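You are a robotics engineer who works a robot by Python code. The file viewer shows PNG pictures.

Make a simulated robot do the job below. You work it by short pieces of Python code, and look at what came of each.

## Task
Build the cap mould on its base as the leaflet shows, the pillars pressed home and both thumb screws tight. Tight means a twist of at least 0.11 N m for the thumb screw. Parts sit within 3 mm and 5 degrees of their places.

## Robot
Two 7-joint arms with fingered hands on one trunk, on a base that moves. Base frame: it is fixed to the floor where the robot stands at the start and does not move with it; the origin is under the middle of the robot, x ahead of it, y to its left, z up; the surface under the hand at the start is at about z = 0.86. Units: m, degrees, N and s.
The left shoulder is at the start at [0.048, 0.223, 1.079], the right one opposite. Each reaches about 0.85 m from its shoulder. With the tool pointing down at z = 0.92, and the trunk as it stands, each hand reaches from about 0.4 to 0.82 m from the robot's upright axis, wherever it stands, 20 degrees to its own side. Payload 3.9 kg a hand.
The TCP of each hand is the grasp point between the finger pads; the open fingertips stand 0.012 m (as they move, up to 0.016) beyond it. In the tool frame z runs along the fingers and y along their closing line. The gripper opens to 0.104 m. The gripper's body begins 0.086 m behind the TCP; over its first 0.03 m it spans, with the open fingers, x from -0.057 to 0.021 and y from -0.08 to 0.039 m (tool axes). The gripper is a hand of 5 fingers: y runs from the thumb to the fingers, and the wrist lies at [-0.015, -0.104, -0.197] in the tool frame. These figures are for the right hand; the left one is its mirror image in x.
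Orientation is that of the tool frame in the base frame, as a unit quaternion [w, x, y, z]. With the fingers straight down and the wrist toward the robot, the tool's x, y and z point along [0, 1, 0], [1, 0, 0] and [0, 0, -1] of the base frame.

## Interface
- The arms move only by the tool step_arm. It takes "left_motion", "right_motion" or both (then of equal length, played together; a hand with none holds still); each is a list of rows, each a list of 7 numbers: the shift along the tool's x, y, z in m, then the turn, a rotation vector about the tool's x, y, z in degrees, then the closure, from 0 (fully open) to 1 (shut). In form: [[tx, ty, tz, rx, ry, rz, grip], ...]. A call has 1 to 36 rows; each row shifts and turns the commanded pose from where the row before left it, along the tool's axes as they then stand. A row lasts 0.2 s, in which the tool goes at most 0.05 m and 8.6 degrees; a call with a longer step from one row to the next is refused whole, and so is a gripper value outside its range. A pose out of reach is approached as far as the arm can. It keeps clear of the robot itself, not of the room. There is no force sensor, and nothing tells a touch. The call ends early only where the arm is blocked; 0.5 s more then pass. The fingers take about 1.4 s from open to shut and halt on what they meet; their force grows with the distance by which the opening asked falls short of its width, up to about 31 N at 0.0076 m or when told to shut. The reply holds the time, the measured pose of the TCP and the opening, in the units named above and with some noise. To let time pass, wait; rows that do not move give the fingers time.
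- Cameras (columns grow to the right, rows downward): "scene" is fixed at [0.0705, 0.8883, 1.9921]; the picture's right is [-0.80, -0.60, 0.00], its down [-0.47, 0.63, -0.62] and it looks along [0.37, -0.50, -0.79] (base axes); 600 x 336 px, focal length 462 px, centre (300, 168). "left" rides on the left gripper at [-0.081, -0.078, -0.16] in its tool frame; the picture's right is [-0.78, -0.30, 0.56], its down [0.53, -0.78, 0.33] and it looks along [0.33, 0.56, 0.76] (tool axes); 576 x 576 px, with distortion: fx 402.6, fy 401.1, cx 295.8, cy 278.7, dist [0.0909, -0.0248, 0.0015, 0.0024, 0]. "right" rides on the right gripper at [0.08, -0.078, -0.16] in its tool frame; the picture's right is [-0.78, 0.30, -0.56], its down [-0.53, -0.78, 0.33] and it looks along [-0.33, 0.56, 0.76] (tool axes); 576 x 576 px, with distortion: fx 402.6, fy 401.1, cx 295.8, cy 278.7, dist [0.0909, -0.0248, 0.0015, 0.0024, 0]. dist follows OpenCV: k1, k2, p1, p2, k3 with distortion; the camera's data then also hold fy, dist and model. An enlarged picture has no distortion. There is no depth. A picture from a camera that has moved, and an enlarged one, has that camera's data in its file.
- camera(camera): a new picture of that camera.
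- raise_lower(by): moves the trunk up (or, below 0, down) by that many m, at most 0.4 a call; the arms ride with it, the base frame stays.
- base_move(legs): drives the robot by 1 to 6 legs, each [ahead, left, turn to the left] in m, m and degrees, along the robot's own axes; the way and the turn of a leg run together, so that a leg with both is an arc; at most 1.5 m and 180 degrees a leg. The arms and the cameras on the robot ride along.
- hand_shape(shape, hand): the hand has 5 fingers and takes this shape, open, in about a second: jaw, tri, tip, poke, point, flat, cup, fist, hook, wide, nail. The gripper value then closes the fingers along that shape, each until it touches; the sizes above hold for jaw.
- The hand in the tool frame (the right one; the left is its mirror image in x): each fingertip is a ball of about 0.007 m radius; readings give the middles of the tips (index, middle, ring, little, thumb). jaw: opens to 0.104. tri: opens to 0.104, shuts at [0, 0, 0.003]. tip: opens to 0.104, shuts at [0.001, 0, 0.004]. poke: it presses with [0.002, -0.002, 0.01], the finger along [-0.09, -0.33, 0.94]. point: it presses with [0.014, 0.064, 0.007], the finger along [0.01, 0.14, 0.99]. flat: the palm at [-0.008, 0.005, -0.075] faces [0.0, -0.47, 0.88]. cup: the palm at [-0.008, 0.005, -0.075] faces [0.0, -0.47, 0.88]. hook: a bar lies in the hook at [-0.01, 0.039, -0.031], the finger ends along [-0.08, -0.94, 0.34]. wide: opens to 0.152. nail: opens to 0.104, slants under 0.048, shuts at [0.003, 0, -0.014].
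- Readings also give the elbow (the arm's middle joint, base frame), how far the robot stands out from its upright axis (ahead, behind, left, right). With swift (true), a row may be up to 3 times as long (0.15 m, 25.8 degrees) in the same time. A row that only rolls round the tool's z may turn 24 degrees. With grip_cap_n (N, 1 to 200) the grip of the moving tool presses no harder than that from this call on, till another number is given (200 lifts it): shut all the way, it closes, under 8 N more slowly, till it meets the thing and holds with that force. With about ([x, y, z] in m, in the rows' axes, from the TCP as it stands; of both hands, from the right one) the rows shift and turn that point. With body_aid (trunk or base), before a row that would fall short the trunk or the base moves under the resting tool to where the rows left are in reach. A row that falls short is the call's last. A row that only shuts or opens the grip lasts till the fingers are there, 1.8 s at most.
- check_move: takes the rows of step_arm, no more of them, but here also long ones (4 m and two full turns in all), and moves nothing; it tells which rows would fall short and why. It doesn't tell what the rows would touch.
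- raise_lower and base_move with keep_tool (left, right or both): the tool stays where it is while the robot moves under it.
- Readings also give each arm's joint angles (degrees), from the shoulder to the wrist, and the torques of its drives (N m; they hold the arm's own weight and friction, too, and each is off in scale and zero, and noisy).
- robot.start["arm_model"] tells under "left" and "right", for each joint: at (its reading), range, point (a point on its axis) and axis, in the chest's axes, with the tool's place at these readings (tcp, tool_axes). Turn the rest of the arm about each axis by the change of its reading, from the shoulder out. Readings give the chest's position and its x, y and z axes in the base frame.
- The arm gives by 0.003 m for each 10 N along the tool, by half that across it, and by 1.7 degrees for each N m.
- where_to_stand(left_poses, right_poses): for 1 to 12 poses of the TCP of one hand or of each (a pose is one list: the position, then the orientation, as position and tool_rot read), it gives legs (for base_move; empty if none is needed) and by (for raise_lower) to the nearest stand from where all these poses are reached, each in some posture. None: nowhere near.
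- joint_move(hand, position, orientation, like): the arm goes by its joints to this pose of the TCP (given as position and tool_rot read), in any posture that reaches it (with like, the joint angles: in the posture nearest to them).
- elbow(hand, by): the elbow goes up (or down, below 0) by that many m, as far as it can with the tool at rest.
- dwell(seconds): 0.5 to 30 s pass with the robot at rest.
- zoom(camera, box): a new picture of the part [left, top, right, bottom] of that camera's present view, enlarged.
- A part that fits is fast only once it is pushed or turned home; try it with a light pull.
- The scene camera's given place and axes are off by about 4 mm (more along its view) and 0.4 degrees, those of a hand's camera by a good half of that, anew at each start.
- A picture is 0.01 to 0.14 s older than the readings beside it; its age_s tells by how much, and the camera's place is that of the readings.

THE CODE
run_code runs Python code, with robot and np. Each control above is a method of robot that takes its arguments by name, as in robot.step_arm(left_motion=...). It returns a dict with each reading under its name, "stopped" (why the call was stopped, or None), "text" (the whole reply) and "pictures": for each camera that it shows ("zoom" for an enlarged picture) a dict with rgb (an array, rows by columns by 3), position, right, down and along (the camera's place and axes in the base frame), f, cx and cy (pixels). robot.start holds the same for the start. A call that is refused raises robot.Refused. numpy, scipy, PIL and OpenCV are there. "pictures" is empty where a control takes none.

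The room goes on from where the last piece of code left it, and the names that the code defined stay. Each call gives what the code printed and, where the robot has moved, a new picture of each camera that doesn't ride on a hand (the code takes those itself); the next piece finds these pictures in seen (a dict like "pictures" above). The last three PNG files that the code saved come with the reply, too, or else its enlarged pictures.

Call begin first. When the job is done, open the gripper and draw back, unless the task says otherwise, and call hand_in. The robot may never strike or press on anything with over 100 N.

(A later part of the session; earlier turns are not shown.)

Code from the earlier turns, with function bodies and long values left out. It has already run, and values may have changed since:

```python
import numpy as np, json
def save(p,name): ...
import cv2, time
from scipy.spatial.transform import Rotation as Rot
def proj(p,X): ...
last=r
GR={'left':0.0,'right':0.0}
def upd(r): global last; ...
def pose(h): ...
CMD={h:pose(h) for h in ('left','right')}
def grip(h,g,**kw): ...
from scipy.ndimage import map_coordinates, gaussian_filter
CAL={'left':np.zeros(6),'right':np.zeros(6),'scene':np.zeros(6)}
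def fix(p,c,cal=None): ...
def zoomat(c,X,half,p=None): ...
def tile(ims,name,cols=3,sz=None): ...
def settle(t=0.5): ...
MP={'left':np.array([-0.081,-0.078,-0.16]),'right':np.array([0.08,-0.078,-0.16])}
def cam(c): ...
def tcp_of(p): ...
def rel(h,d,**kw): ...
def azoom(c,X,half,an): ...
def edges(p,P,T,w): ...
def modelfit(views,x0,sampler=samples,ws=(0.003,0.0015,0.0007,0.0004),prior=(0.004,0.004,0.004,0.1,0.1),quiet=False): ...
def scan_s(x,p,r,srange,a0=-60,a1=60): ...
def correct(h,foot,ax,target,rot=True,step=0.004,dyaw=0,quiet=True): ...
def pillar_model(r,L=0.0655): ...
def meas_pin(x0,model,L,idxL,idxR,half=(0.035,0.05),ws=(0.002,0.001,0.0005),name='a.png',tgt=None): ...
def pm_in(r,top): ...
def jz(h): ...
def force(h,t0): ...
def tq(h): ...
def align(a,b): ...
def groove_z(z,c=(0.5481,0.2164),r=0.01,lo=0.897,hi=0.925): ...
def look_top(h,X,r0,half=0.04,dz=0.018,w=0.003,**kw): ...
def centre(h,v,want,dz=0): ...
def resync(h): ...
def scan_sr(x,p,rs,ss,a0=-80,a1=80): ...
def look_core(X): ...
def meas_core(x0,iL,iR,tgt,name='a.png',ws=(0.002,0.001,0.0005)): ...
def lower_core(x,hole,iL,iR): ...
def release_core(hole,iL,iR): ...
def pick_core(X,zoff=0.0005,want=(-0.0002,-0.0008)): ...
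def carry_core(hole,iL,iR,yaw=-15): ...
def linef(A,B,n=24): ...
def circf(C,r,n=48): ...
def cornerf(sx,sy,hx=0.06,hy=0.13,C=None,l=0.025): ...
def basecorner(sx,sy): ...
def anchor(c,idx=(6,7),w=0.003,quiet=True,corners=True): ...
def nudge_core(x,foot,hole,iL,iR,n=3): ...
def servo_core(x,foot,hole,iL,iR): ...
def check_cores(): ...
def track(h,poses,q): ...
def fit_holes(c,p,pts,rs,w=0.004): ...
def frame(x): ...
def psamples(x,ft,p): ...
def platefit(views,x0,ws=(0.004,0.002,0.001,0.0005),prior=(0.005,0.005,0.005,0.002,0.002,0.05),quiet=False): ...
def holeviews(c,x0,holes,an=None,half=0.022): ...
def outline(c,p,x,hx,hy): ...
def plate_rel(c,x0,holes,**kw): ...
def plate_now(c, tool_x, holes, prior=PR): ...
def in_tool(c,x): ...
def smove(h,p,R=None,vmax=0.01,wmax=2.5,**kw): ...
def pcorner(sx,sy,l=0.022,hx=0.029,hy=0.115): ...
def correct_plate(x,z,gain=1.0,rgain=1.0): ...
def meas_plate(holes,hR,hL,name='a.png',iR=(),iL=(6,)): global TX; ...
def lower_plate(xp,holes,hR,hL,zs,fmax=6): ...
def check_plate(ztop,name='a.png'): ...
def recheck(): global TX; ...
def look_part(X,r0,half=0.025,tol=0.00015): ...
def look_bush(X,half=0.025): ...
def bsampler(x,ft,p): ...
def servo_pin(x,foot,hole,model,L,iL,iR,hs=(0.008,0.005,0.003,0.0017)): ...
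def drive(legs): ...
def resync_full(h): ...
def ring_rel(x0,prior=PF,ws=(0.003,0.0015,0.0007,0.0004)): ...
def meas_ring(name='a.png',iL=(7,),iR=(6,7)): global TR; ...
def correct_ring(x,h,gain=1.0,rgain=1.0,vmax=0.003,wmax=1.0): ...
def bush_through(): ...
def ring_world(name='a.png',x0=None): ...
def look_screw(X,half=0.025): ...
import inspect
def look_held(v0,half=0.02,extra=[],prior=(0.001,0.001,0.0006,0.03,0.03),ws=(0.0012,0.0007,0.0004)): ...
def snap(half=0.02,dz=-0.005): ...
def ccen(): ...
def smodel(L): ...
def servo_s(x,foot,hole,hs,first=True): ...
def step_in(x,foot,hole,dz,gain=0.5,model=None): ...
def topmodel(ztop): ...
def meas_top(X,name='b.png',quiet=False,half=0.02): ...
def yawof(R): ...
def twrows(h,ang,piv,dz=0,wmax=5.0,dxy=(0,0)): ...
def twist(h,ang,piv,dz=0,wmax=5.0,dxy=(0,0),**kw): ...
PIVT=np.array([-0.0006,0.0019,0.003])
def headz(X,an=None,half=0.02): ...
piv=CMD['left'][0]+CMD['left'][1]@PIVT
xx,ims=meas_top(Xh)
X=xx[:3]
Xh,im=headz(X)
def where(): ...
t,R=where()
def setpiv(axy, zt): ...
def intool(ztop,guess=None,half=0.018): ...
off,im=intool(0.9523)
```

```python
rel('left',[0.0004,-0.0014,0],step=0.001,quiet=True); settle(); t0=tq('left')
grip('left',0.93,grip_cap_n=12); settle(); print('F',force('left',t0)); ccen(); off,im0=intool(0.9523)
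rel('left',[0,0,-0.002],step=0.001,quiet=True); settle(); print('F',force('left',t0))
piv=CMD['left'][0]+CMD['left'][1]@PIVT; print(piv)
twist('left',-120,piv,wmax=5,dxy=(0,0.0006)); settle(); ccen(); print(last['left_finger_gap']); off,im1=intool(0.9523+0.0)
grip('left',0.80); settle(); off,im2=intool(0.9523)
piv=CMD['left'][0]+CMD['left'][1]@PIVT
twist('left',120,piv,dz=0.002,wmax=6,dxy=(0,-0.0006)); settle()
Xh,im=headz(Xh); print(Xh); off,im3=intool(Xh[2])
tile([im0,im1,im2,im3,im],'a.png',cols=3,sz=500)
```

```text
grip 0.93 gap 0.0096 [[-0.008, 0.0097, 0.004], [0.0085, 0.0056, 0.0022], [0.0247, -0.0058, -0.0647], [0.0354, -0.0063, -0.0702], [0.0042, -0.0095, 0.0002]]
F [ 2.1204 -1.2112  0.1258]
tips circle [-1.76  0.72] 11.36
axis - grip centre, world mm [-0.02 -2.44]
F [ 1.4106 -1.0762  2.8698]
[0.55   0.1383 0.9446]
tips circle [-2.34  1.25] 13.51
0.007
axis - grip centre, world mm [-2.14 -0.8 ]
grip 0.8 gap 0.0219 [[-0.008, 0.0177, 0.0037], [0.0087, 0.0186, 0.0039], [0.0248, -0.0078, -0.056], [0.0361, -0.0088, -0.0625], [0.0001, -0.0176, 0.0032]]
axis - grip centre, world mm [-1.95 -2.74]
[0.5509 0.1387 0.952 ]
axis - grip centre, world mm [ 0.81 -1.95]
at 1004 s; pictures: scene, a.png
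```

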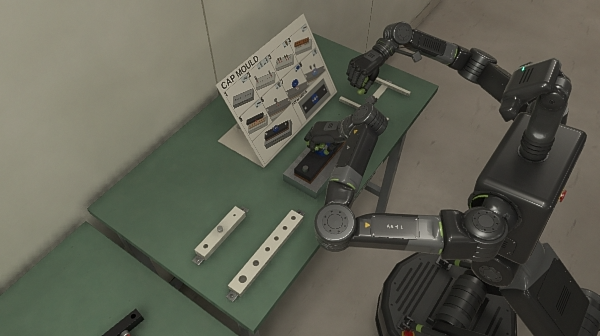

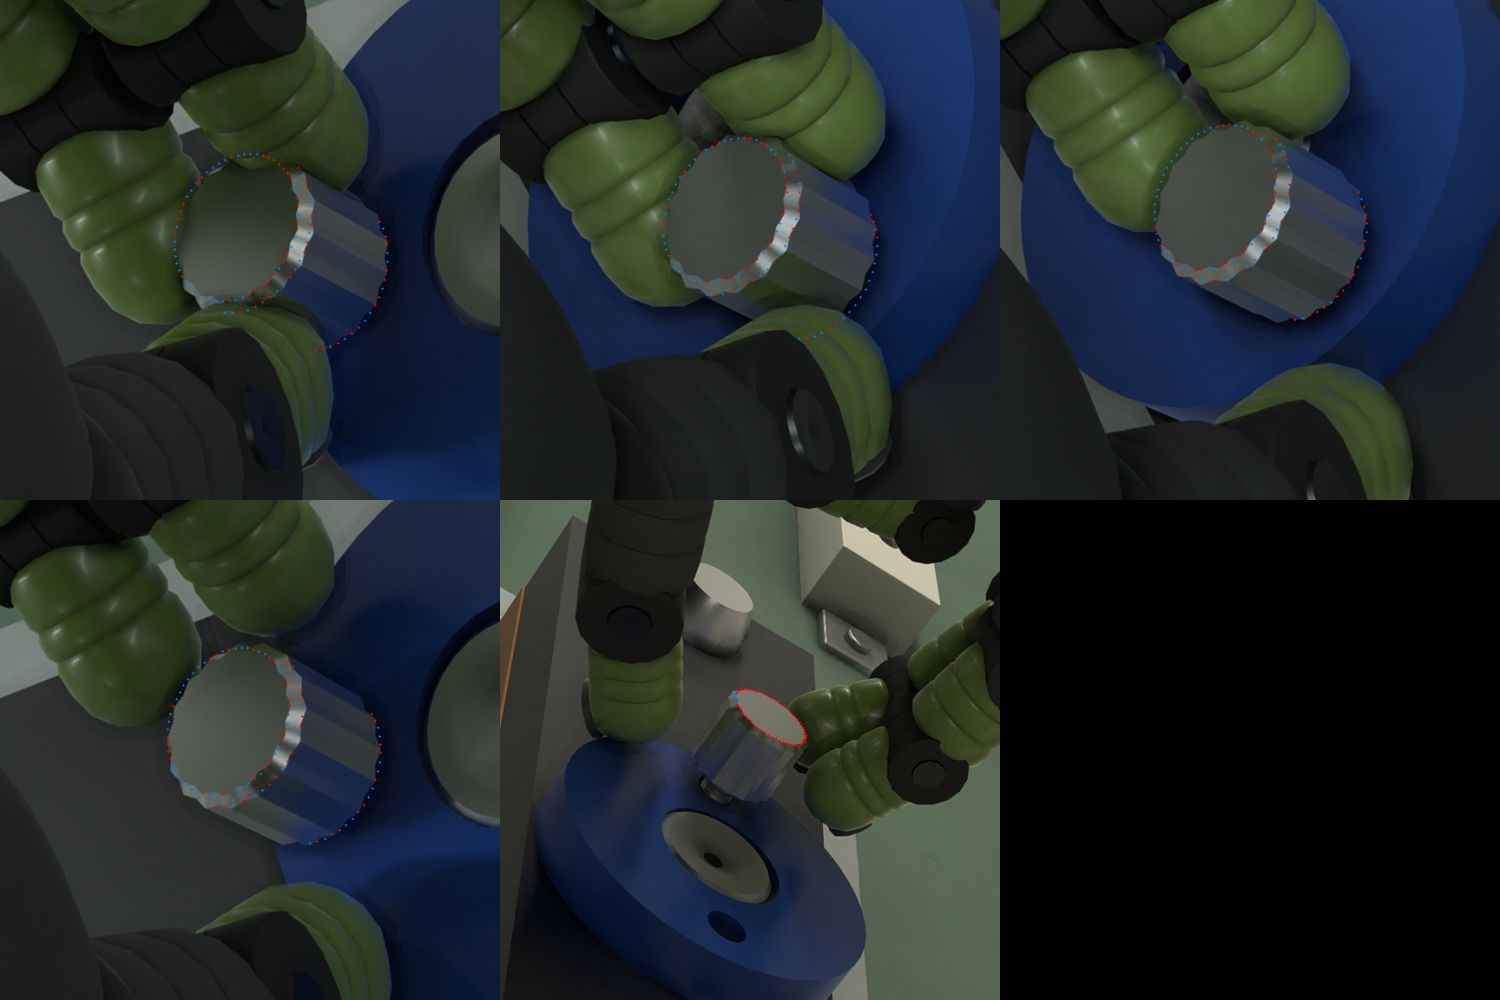

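```python
rel('left',[0.0003,-0.0016,-0.0015],step=0.001,quiet=True); settle(); t0=tq('left')
off,ima=intool(Xh[2])
grip('left',0.92,grip_cap_n=8); settle(); print('F',force('left',t0)); ccen(); off,im0=intool(Xh[2])
piv=CMD['left'][0]+CMD['left'][1]@PIVT; print(piv)
twist('left',-120,piv,dz=-0.0008,wmax=6,dxy=(-0.0012,0)); settle(); ccen(); print(last['left_finger_gap'],last['left_fingertips']); off,im1=intool(Xh[2]-0.0003)
grip('left',0.80); settle(); off,im2=intool(Xh[2]-0.0003)
piv=CMD['left'][0]+CMD['left'][1]@PIVT
twist('left',120,piv,dz=0.0005,wmax=7,dxy=(0.0012,0)); settle()
Xh,im=headz(Xh); print(Xh); off,im3=intool(Xh[2])
tile([ima,im0,im1,im2,im3,im],'a.png',cols=3,sz=500)
```

```text
axis - grip centre, world mm [ 0.36 -3.09]
grip 0.92 gap 0.0116 [[-0.0095, 0.0117, 0.0034], [0.0088, 0.0099, 0.0026], [0.0254, -0.0043, -0.0645], [0.0368, -0.0059, -0.0693], [0.0027, -0.0131, 0.0029]]
F [ 5.0056 -3.5072 -2.4698]
tips circle [-1.38  0.29] 14.0
axis - grip centre, world mm [-0.66 -0.83]
[0.5503 0.1367 0.9451]
tips circle [-0.44 -0.07] 13.11
0.0101 [[-0.0082, 0.0105, 0.0033], [0.0094, 0.0086, 0.0026], [0.0246, -0.0059, -0.0634], [0.0361, -0.0063, -0.0689], [0.0031, -0.0127, 0.0017]]
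axis - grip centre, world mm [-0.81  1.14]
grip 0.8 gap 0.0227 [[-0.0085, 0.0165, 0.0039], [0.0087, 0.0164, 0.0026], [0.0248, -0.006, -0.0583], [0.0361, -0.0077, -0.0626], [0.0, -0.0183, 0.002]]
axis - grip centre, world mm [-0.72  0.74]
[0.551  0.1387 0.9517]
axis - grip centre, world mm [ 0.49 -2.32]
at 1024 s; pictures: scene, a.png
```

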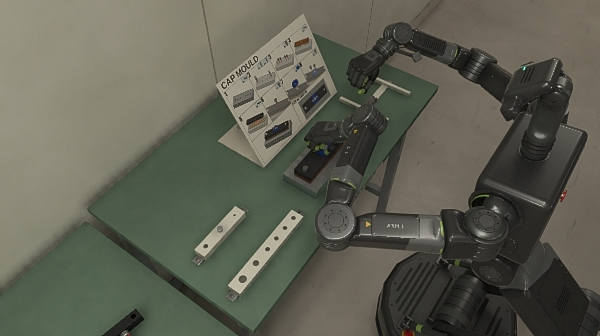

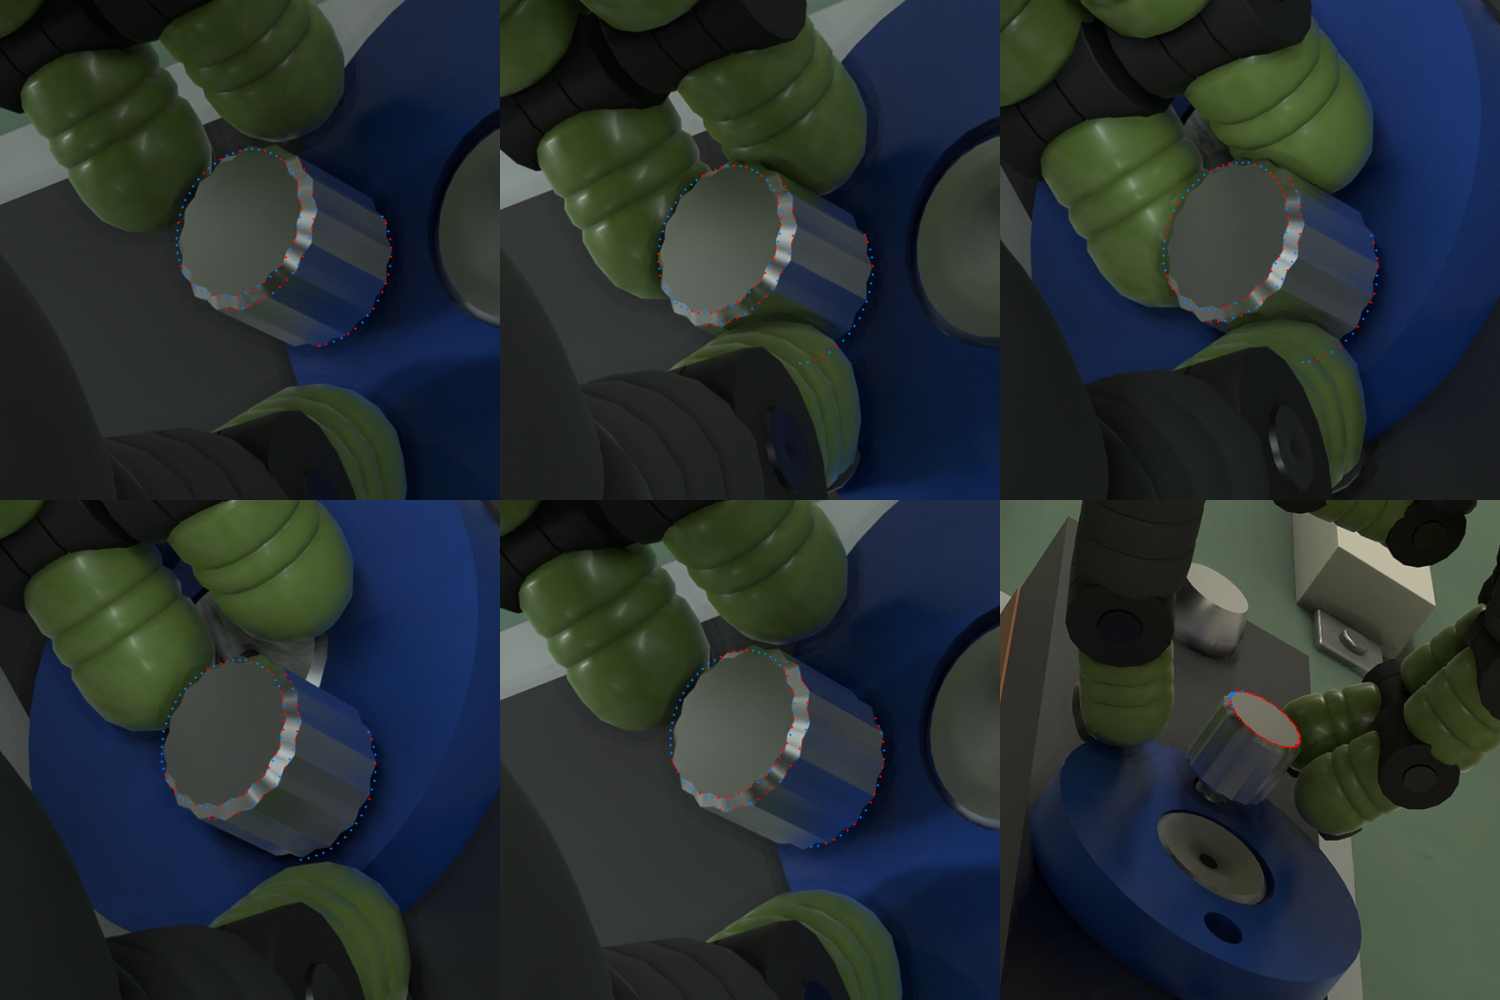

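```python
print('cmd',CMD['left'][0],'read',pose('left')[0],np.degrees(Rot.from_matrix(pose('left')[1]@CMD['left'][1].T).as_rotvec()),last['left_joint angles'],last['left_elbow'] if 'left_elbow' in last else '')
ims=[]
for i in range(3):
    piv=CMD['left'][0]+CMD['left'][1]@PIVT
    twist('left',-12,piv,wmax=4); settle()
    print(yawof(CMD['left'][1]),'read-cmd',((pose('left')[0]-CMD['left'][0])*1000).round(1),np.degrees(Rot.from_matrix(pose('left')[1]@CMD['left'][1].T).as_rotvec()).round(2),last['left_joint angles'])
    off,im=intool(Xh[2]); ims.append(im)
tile(ims,'a.png',sz=500)
```

```text
cmd [0.548  0.1366 0.9475] read [0.549  0.1402 0.9496] [0.1435 0.2095 0.1768] [93.8, 35.6, -76.1, 112.4, 45.4, -100.5, 81.7] [0.3278, 0.3984, 1.0645]
2.9783891713960906 read-cmd [0.6 1.8 2.5] [0.07 0.2  0.19] [93.9, 40.5, -75.5, 114.5, 48.4, -90.2, 71.6]
axis - grip centre, world mm [ 0.51 -1.63]
-9.02161082860391 read-cmd [0.4 0.5 1.6] [-0.17  0.13  0.3 ] [92.6, 44.6, -73.8, 114.7, 52.4, -80.4, 59.6]
axis - grip centre, world mm [-0.7  -0.58]
-21.021610828603908 read-cmd [0.4 0.8 1.3] [0.2  0.15 0.02] [91.3, 48.0, -72.2, 113.2, 59.1, -71.1, 44.9]
axis - grip centre, world mm [-0.42 -0.63]
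at 1029 s; pictures: scene, a.png
```

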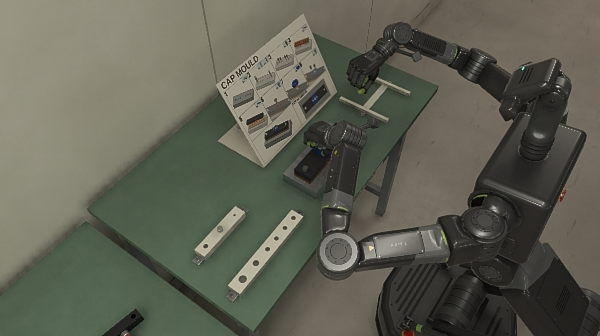

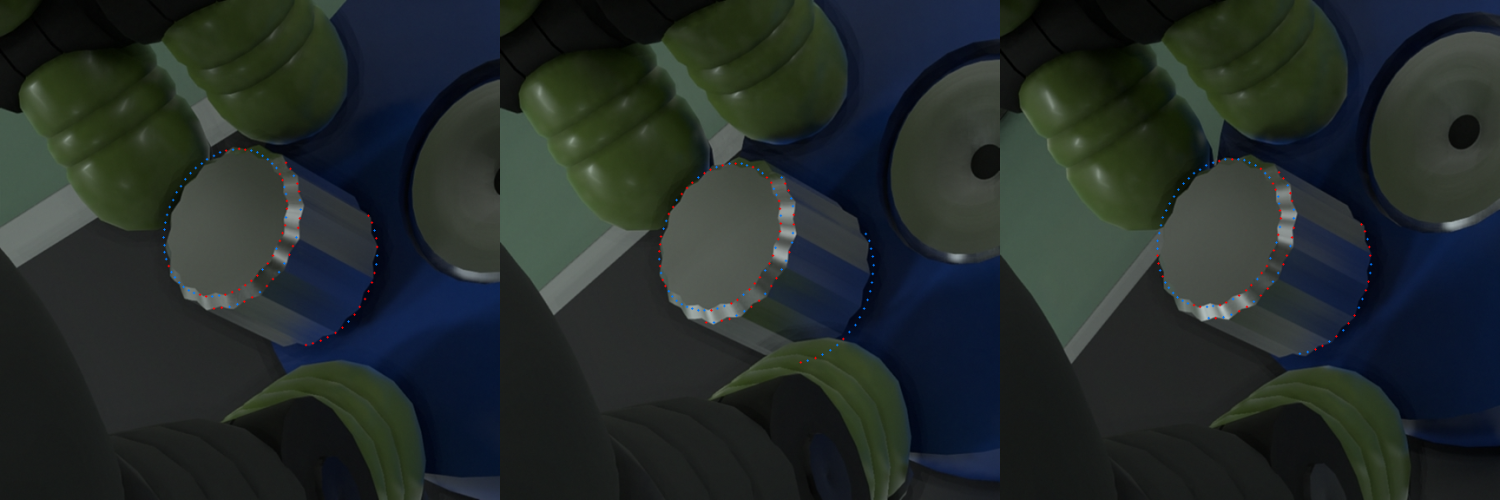

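```python
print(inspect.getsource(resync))
resync('left'); print(CMD['left'][0])
def rewind(y0=-8,dz=0):
    piv=CMD['left'][0]+CMD['left'][1]@PIVT
    twist('left',y0-yawof(CMD['left'][1]),piv,dz=dz,wmax=7); settle()
def stroke(Xh,cap=8,g=0.92,y0=-8,y1=-112,below=0.0058,wmax=6,zmin=0.9445,pitch=0.001):
    zt=max(Xh[2]-below,zmin); piv=CMD['left'][0]+CMD['left'][1]@PIVT
    off,ima=intool(Xh[2])
    if np.linalg.norm(off)>0.0007 or abs(zt-piv[2])>0.0006:
        o=off*0.7; o*=min(1,0.0015/np.linalg.norm(o))
        rel('left',np.r_[o,zt-piv[2]],step=0.001,quiet=True); settle()
    t0=tq('left'); grip('left',g,grip_cap_n=cap); settle(); print(' F',force('left',t0).round(1)); ccen(); im0=snap(0.018,-0.003)
    piv=CMD['left'][0]+CMD['left'][1]@PIVT; a=y1-yawof(CMD['left'][1]); dz=pitch*a/360
    twist('left',a,piv,dz=dz,wmax=wmax,dxy=DXY); settle(); ccen(); im1=snap(0.018,-0.003); print(' gap',last['left_finger_gap'],'tq',tq('left'))
    grip('left',0.80); settle(); off,im2=intool(Xh[2]+dz); print(' tq open',tq('left'))
    piv=CMD['left'][0]+CMD['left'][1]@PIVT
    twist('left',y0-yawof(CMD['left'][1]),piv,wmax=7,dxy=-np.array(DXY)); settle()
    Xh,im=headz(Xh+[0,0,dz]); print('HEAD',Xh,'read-cmd',((pose('left')[0]-CMD['left'][0])*1000).round(1))
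    return Xh,[im0,im1,im]
DXY=(-0.0008,0.0003)
rewind()
ims=[]
for i in range(2):
    Xh,im=stroke(Xh); ims+=im
tile(ims,'a.png',cols=3,sz=500)
```

```text
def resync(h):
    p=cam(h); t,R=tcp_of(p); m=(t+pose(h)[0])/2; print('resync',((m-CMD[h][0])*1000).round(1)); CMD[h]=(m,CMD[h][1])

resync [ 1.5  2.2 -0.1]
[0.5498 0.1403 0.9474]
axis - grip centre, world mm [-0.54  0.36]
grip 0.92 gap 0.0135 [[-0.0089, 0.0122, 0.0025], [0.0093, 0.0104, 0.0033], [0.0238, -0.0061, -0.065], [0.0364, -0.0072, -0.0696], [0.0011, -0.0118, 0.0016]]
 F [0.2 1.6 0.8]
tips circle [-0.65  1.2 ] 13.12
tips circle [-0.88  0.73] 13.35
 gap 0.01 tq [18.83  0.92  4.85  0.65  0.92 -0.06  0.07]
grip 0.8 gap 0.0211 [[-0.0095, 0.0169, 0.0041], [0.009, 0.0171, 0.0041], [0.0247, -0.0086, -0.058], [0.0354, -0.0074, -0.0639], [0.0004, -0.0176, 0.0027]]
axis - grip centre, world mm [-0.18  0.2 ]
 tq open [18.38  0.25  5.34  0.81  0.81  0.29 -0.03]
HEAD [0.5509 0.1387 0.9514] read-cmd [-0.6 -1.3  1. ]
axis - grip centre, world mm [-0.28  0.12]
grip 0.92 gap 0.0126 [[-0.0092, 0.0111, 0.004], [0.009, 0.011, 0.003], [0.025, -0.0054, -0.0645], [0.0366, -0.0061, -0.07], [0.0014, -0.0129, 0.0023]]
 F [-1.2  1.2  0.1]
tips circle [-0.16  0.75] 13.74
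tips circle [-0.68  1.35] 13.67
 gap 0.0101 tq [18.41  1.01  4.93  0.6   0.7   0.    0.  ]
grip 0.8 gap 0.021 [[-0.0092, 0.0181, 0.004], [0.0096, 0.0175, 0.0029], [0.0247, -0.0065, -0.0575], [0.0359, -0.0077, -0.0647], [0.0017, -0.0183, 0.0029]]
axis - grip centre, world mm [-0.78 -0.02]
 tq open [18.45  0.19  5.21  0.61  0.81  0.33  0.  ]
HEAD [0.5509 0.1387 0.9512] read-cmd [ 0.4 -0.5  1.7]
at 1061 s; pictures: scene, a.png
```

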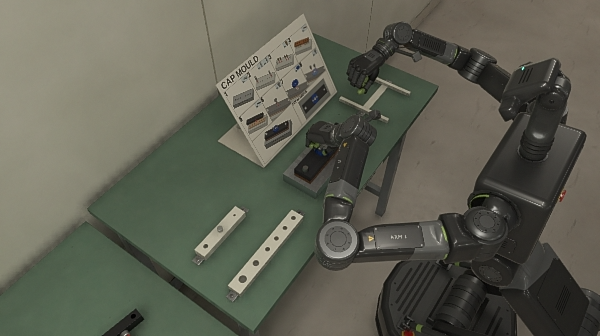

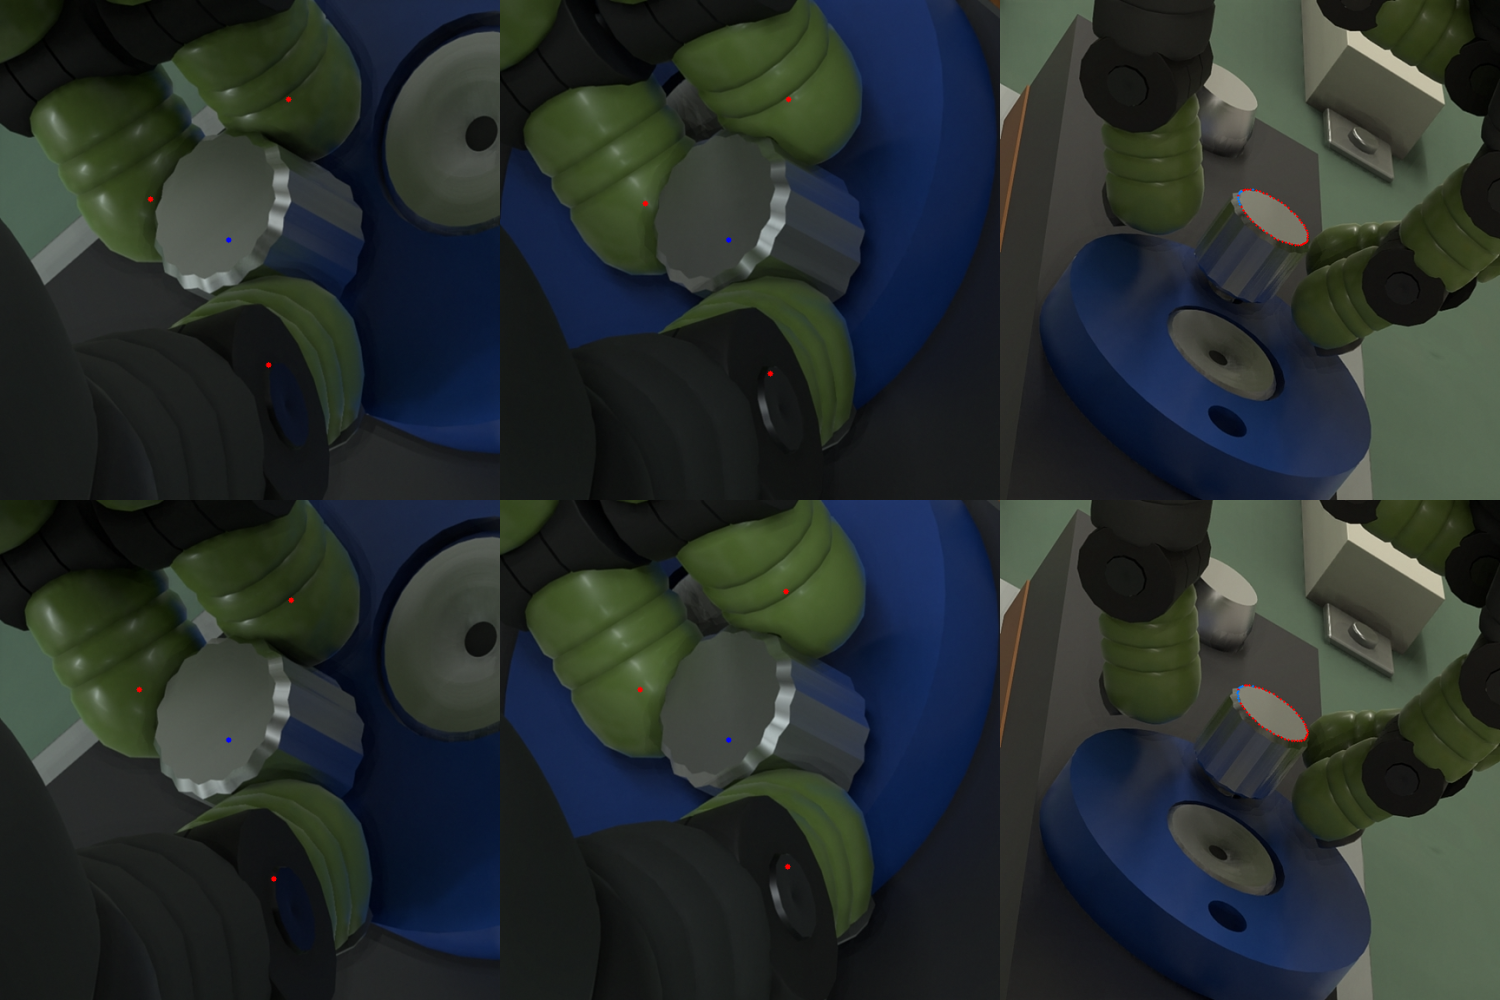

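```python
import io,contextlib
def qstroke(Xh,**k):
    b=io.StringIO()
    with contextlib.redirect_stdout(b): Xh,im=stroke(Xh,**k)
    print(' | '.join(l.strip() for l in b.getvalue().splitlines() if not l.startswith('grip') and 'tq open' not in l).replace('axis - grip centre, world mm','off').replace('tips circle','tc'))
    return Xh,im
ims=[]
for i in range(5):
    z0=Xh[2]; Xh,im=qstroke(Xh); ims=(ims+im)[-6:]
    if z0-Xh[2]<0.0001: break
tile(ims,'a.png',cols=3,sz=500)
```

```text
off [-0.04 -1.28] | F [-0.5  0.6 -0.5] | tc [-0.33  0.11] 14.48 | tc [0.2  1.33] 12.85 | gap 0.0086 tq [18.39  0.42  5.23  0.42  0.89  0.17  0.01] | off [-0.18  0.73] | HEAD [0.5509 0.1387 0.9509] read-cmd [ 0.5 -0.6  2.4]
off [-1.45 -0.4 ] | F [ 1.3 -0.1 -0.3] | tc [0.51 1.16] 13.16 | tc [0.53 1.63] 12.97 | gap 0.0095 tq [17.64  0.63  5.15  0.78  0.95  0.09 -0.01] | off [0.22 0.79] | HEAD [0.5509 0.1387 0.9507] read-cmd [ 0.4 -0.1  2.1]
off [-0.43 -0.32] | F [ 1.8  0.2 -0.9] | tc [-1.09  1.4 ] 13.57 | tc [-0.35  1.17] 13.21 | gap 0.0104 tq [18.99  0.85  5.62  0.96  1.18  0.02  0.05] | off [0.42 0.93] | HEAD [0.5509 0.1387 0.9504] read-cmd [-0.5 -0.5  3.3]
off [-0.53 -0.65] | F [-1.1  0.9  0.2] | tc [-0.52  1.81] 12.72 | tc [0.2  1.37] 13.07 | gap 0.0115 tq [18.09 -0.11  5.05  0.31  0.98  0.61 -0.09] | off [0.11 1.51] | HEAD [0.5509 0.1387 0.9501] read-cmd [-0.7  0.7  4.3]
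off [-0.49 -0.76] | F [1.4 0.1 0.6] | tc [-0.45  2.12] 13.82 | tc [0.02 1.17] 13.37 | gap 0.0114 tq [17.9  -1.1   5.32  0.75  1.18  0.33 -0.04] | off [0.53 1.96] | HEAD [0.5509 0.1387 0.9499] read-cmd [-0.8  0.5  2.4]
at 1136 s; pictures: scene, a.png
```

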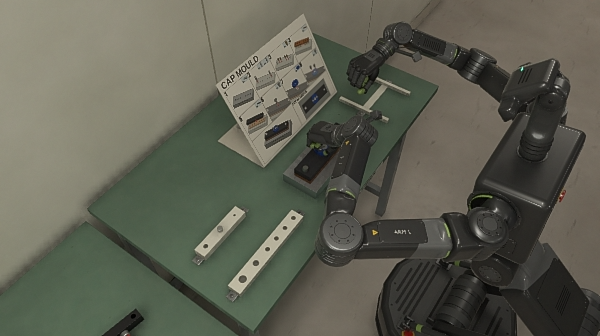

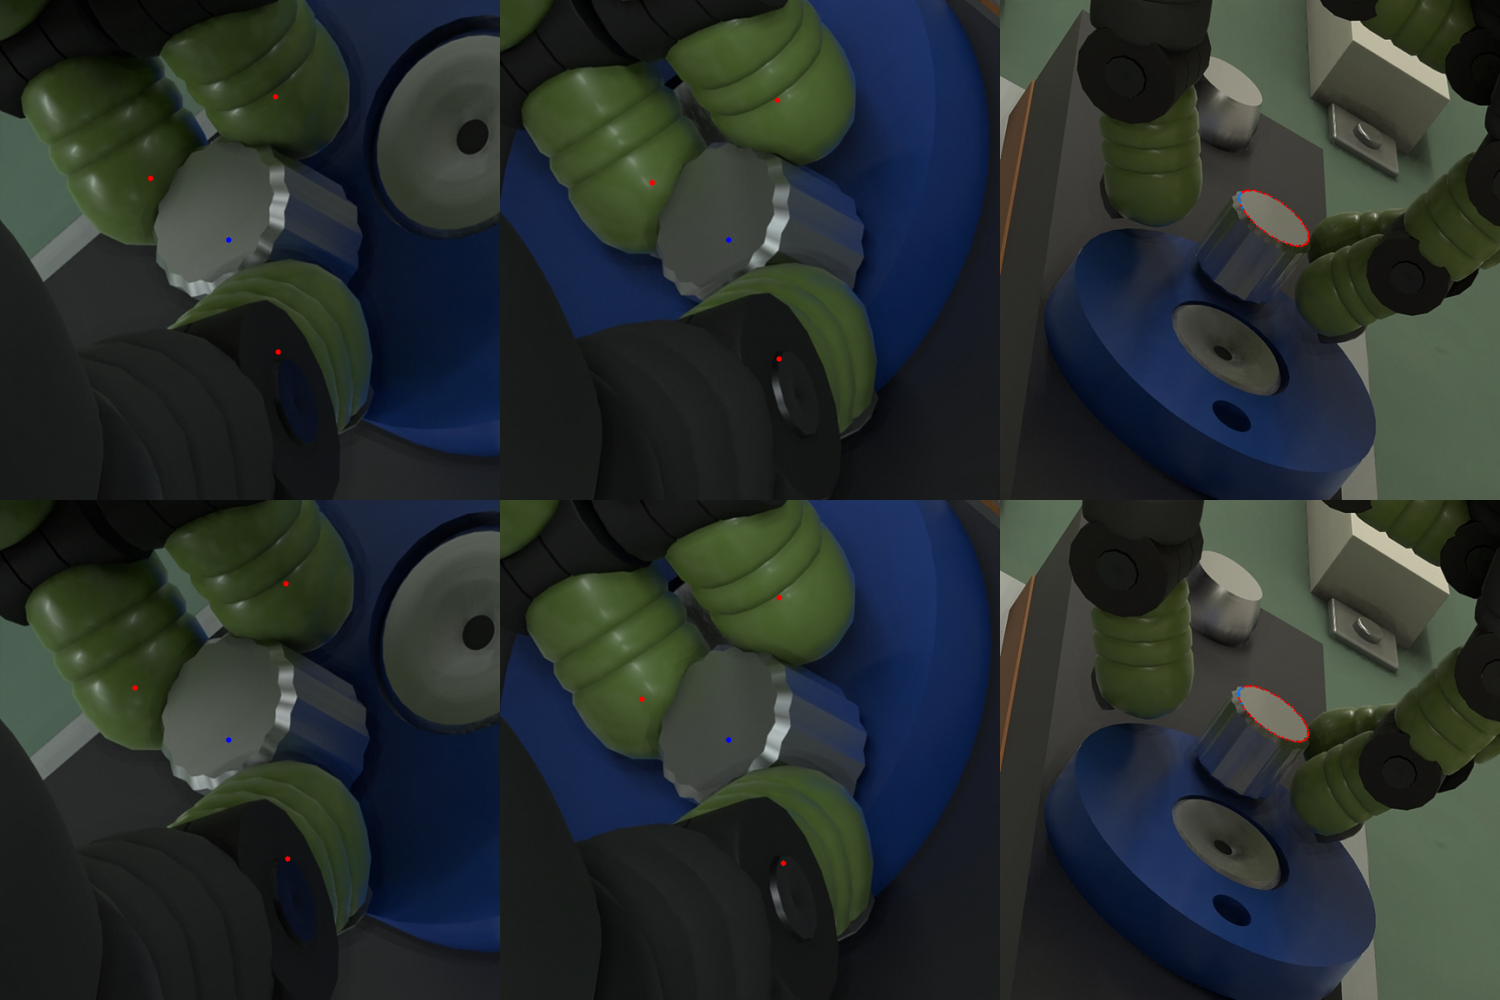

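```python
print(last['left_joint angles'], [ (k,last[k]) for k in last if 'elbow' in k or 'chest' in k])
def avgsync(h,n=4):
    ds=[];rs=[]
    for i in range(n):
        upd(robot.step_arm(**{h+'_motion':[[0,0,0,0,0,0,float(GR[h])]]})); p,R=pose(h); ds.append(p-CMD[h][0]); rs.append(Rot.from_matrix(R@CMD[h][1].T).as_rotvec())
        t,_=tcp_of(cam(h)); ds.append(t-CMD[h][0])
    ds=np.array(ds); print((ds*1000).round(1).tolist(),np.degrees(np.mean(rs,0)).round(2)); CMD[h]=(CMD[h][0]+ds.mean(0),CMD[h][1])
avgsync('left',3); print(CMD['left'][0]+CMD['left'][1]@PIVT)
```

```text
[105.9, 45.9, -89.5, 115.8, 55.6, -73.7, 67.1] [('left_elbow', [0.2898, 0.4427, 1.1117]), ('right_elbow', [0.3158, -0.4114, 1.0098]), ('chest position', [0.015, 0.0005, 1.0802]), ('chest axes', [[0.9906, 0.0001, -0.1366], [-0.0001, 1.0, 0.0], [0.1366, 0.0, 0.9906]])]
[[-0.8, 0.4, 2.4], [0.3, 1.6, 1.2], [-0.8, 0.4, 2.4], [0.3, 1.7, 1.2], [-0.8, 0.5, 2.4], [0.3, 1.7, 1.1]] [ 0.04 -0.55  0.27]
[0.5494 0.1381 0.946 ]
at 1137 s; pictures: scene
```

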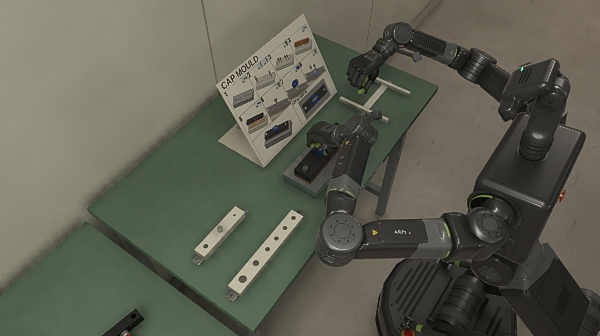

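```python
print(CAL, MP)
def where():
    an=anchor('left',[6,7]); p=an[1]; q0=fix(p,'left',CAL['left']); q1=fix(p,'left',an[0]); t,R=tcp_of(p)
    C0=np.array([q0['right'],q0['down'],q0['along']]); C1=np.array([q1['right'],q1['down'],q1['along']])
    return q1['position']+C1.T@C0@(t-q0['position']), C1.T@C0@R
t,R=where(); print(t,t-CMD['left'][0],t+R@PIVT)
```

```text
{'left': array([ 0.0004, -0.0017, -0.0025, -0.0019,  0.0015,  0.0011]), 'right': array([ 0.0027,  0.0014,  0.0009, -0.0036, -0.0015, -0.0008]), 'scene': array([0., 0., 0., 0., 0., 0.])} {'left': array([-0.081, -0.078, -0.16 ]), 'right': array([ 0.08 , -0.078, -0.16 ])}
[0.5476 0.1389 0.9486] [ 0.0004 -0.0001 -0.    ] [0.5498 0.138  0.946 ]
at 1137 s; pictures: 4674_zoom.png, 4675_zoom.png, 4676_zoom.png
```

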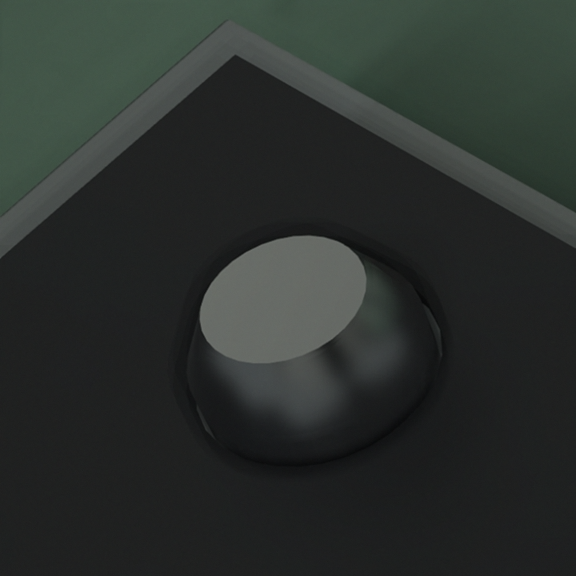

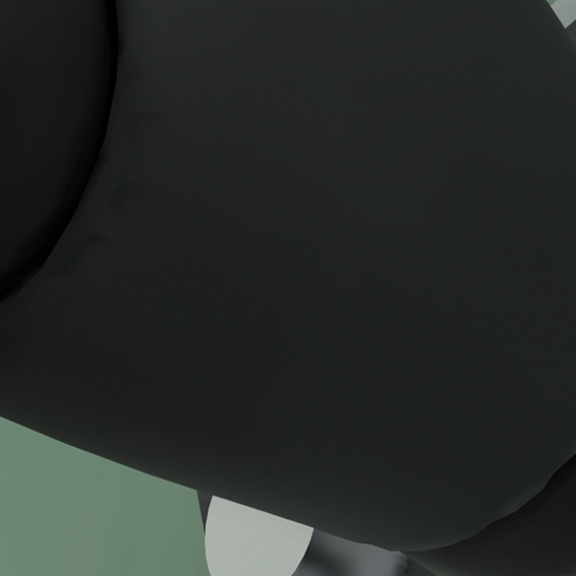

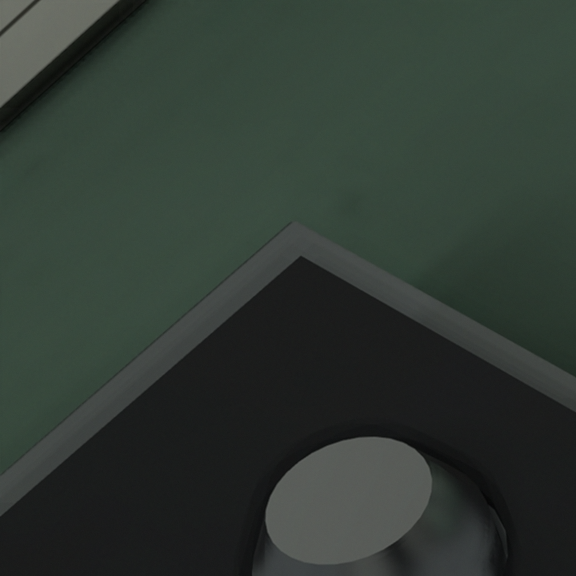

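```python
def flute(ztop,N=None,half=0.014,img=False):
    p=cam('left'); t,R=tcp_of(p); dz=ztop-CMD['left'][0][2]; g=R@PIVT; X0=t+np.r_[g[:2],dz]
    z=zoomat('left',X0-[0,0,0.004],half,p); t,R=tcp_of(z); X0=t+np.r_[g[:2],dz]
    x,ims=modelfit([(z,[('circ',0,0.007,0,360),('circ',-0.0138,0.0078,-60,60),('circ',-0.001,0.0078,-70,70)])],np.r_[X0,0,0],ws=(0.0025,0.0012,0.0006,0.0004),prior=(0.003,0.003,0.00003,0.002,0.002),quiet=True)
    v=z['position']-x[:3]; a0=np.arctan2(v[1],v[0])
    out=[]
    for s,r,ar in ((0,0.007,(-75,75)),(-0.0138,0.0078,(-20,60))):
        th=a0+np.radians(np.arange(ar[0],ar[1],1.0)); e=np.c_[np.cos(th),np.sin(th),0*th]
        rr=r+np.linspace(-0.0006,0.0006,49); P=x[:3]+[0,0,s]+e[:,None,:]*rr[None,:,None]
        uv=proj(z,P.reshape(-1,3)); I=gaussian_filter(np.asarray(z['rgb'],float),(0.8,0.8,0))
        V=np.stack([map_coordinates(I[...,c],[uv[:,1],uv[:,0]],order=1,mode='nearest').reshape(len(th),49) for c in range(3)],-1)
        G=np.linalg.norm(np.gradient(gaussian_filter(np.log(V+15),(1,1,0)),axis=1),axis=2); G=G**2; G/=G.sum(1,keepdims=True)
        prof=G@(rr-r); prof-=np.polyval(np.polyfit(th-a0,prof,2),th-a0)
        out.append((th,prof,V))
    if N is None: return out,z
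    res=[]
    for th,prof,V in out:
        c=(prof*np.exp(1j*N*th)).mean(); res.append((round(float(np.degrees(np.angle(c))/N%(360/N)),1),round(float(abs(c))*2000,2)))
    return (res,z['rgb']) if img else res
out,z=flute(Xh[2])
for th,prof,V in out: print([(N,round(abs((prof*np.exp(1j*N*th)).mean())*2000,3)) for N in range(10,25)])
tile([z['rgb'],cv2.resize(out[0][2].astype(np.uint8),(576,576)),cv2.resize(out[1][2].astype(np.uint8),(576,576))],'a.png')
```

```text
[(10, np.float64(0.038)), (11, np.float64(0.05)), (12, np.float64(0.025)), (13, np.float64(0.062)), (14, np.float64(0.051)), (15, np.float64(0.043)), (16, np.float64(0.143)), (17, np.float64(0.162)), (18, np.float64(0.09)), (19, np.float64(0.011)), (20, np.float64(0.024)), (21, np.float64(0.024)), (22, np.float64(0.044)), (23, np.float64(0.025)), (24, np.float64(0.017))]
[(10, np.float64(0.02)), (11, np.float64(0.012)), (12, np.float64(0.053)), (13, np.float64(0.1)), (14, np.float64(0.141)), (15, np.float64(0.167)), (16, np.float64(0.168)), (17, np.float64(0.144)), (18, np.float64(0.1)), (19, np.float64(0.048)), (20, np.float64(0.01)), (21, np.float64(0.035)), (22, np.float64(0.045)), (23, np.float64(0.037)), (24, np.float64(0.016))]
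at 1137 s; pictures: a.png
```

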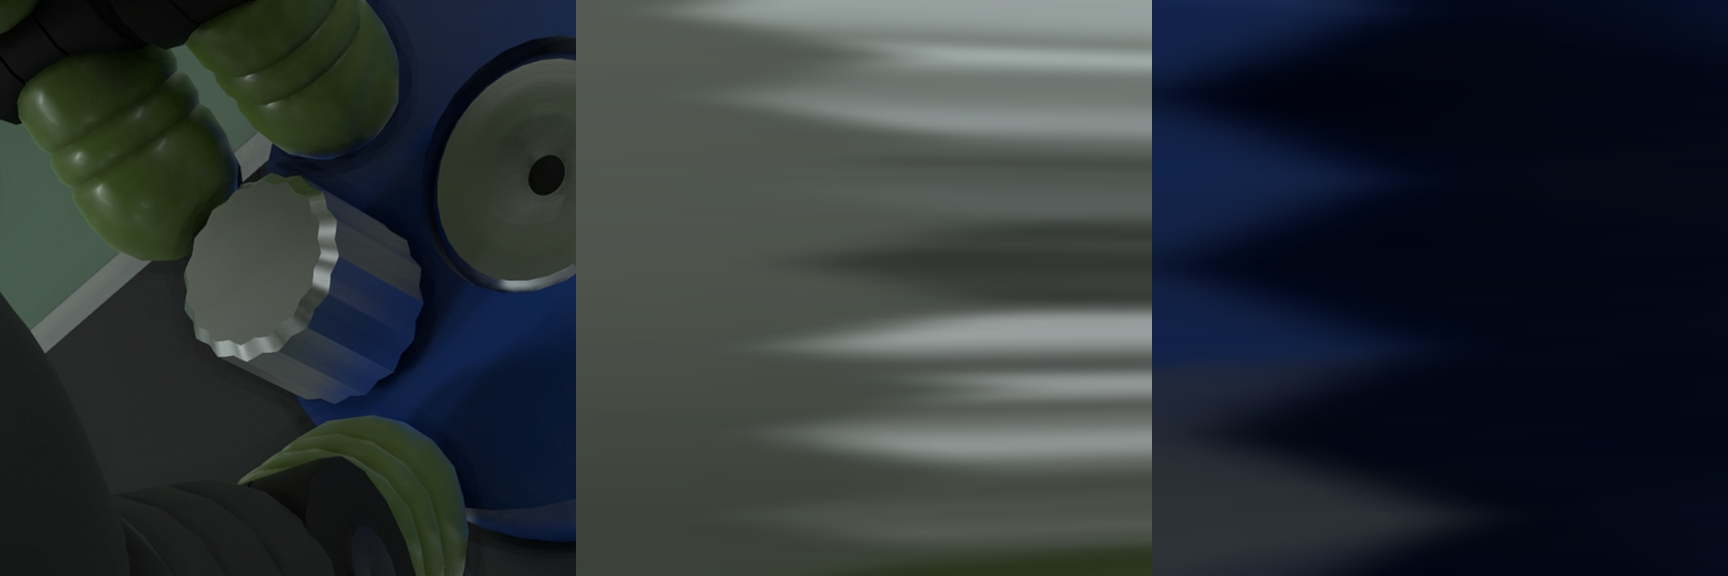

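```python
def zsync(k=0.4):
    d=((pose('left')[0]+tcp_of(cam('left'))[0])/2-CMD['left'][0]); CMD['left']=(CMD['left'][0]+k*d,CMD['left'][1]); return d
ims=[]; f0=flute(Xh[2],16); print(f0)
for i in range(3):
    z0=Xh[2]; Xh,im=qstroke(Xh,cap=9); ims=(ims+im)[-6:]; zsync()
    f1=flute(Xh[2],16); print('   flutes',f1,'change',[round((b[0]-a[0])%22.5,1) for a,b in zip(f0,f1)],'free would be',(-104)%22.5,'dz',round((Xh[2]-z0)*1000,2),last['left_joint angles']); f0=f1
    if z0-Xh[2]<0.00012: break
tile(ims,'a.png',cols=3,sz=500)
```

```text
[(13.1, 0.14), (13.5, 0.17)]
off [1.77 0.38] | F [1.  1.7 0.8] | tc [-0.56  0.34] 13.59 | tc [-1.09  0.45] 13.19 | gap 0.0089 tq [18.32  1.14  5.01  0.15  0.64  0.01  0.01] | off [-0.49  0.39] | HEAD [0.5509 0.1387 0.9497] read-cmd [ 0.3 -0.4  2.2]
   flutes [(19.8, 0.16), (20.9, 0.13)] change [6.7, 7.4] free would be 8.5 dz -0.23 [106.4, 46.0, -91.3, 115.4, 55.6, -71.8, 67.5]
off [-0.31  0.02] | F [-0.3  2.3 -0.5] | tc [-0.91  0.75] 13.41 | tc [-0.36  0.78] 13.14 | gap 0.0105 tq [18.4   0.63  5.02  0.09  0.78 -0.05  0.04] | off [-0.2  -0.17] | HEAD [0.5509 0.1387 0.9494] read-cmd [ 0.5 -0.1  2.5]
   flutes [(1.4, 0.15), (2.5, 0.14)] change [4.1, 4.1] free would be 8.5 dz -0.23 [107.6, 45.9, -93.5, 115.2, 55.5, -70.4, 68.4]
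off [-0.33  0.19] | F [-0.5  2.2 -1.6] | tc [-1.87  0.98] 13.94 | tc [-0.3   1.67] 12.33 | gap 0.0099 tq [17.85  0.5   4.86 -0.34  0.46 -0.06  0.01] | off [-0.54 -1.13] | HEAD [0.5509 0.1387 0.9491] read-cmd [0.2 1.1 0.6]
   flutes [(3.1, 0.16), (4.2, 0.14)] change [1.7, 1.7] free would be 8.5 dz -0.29 [110.5, 46.0, -96.7, 115.4, 56.5, -68.8, 69.4]
at 1182 s; pictures: scene, a.png
```

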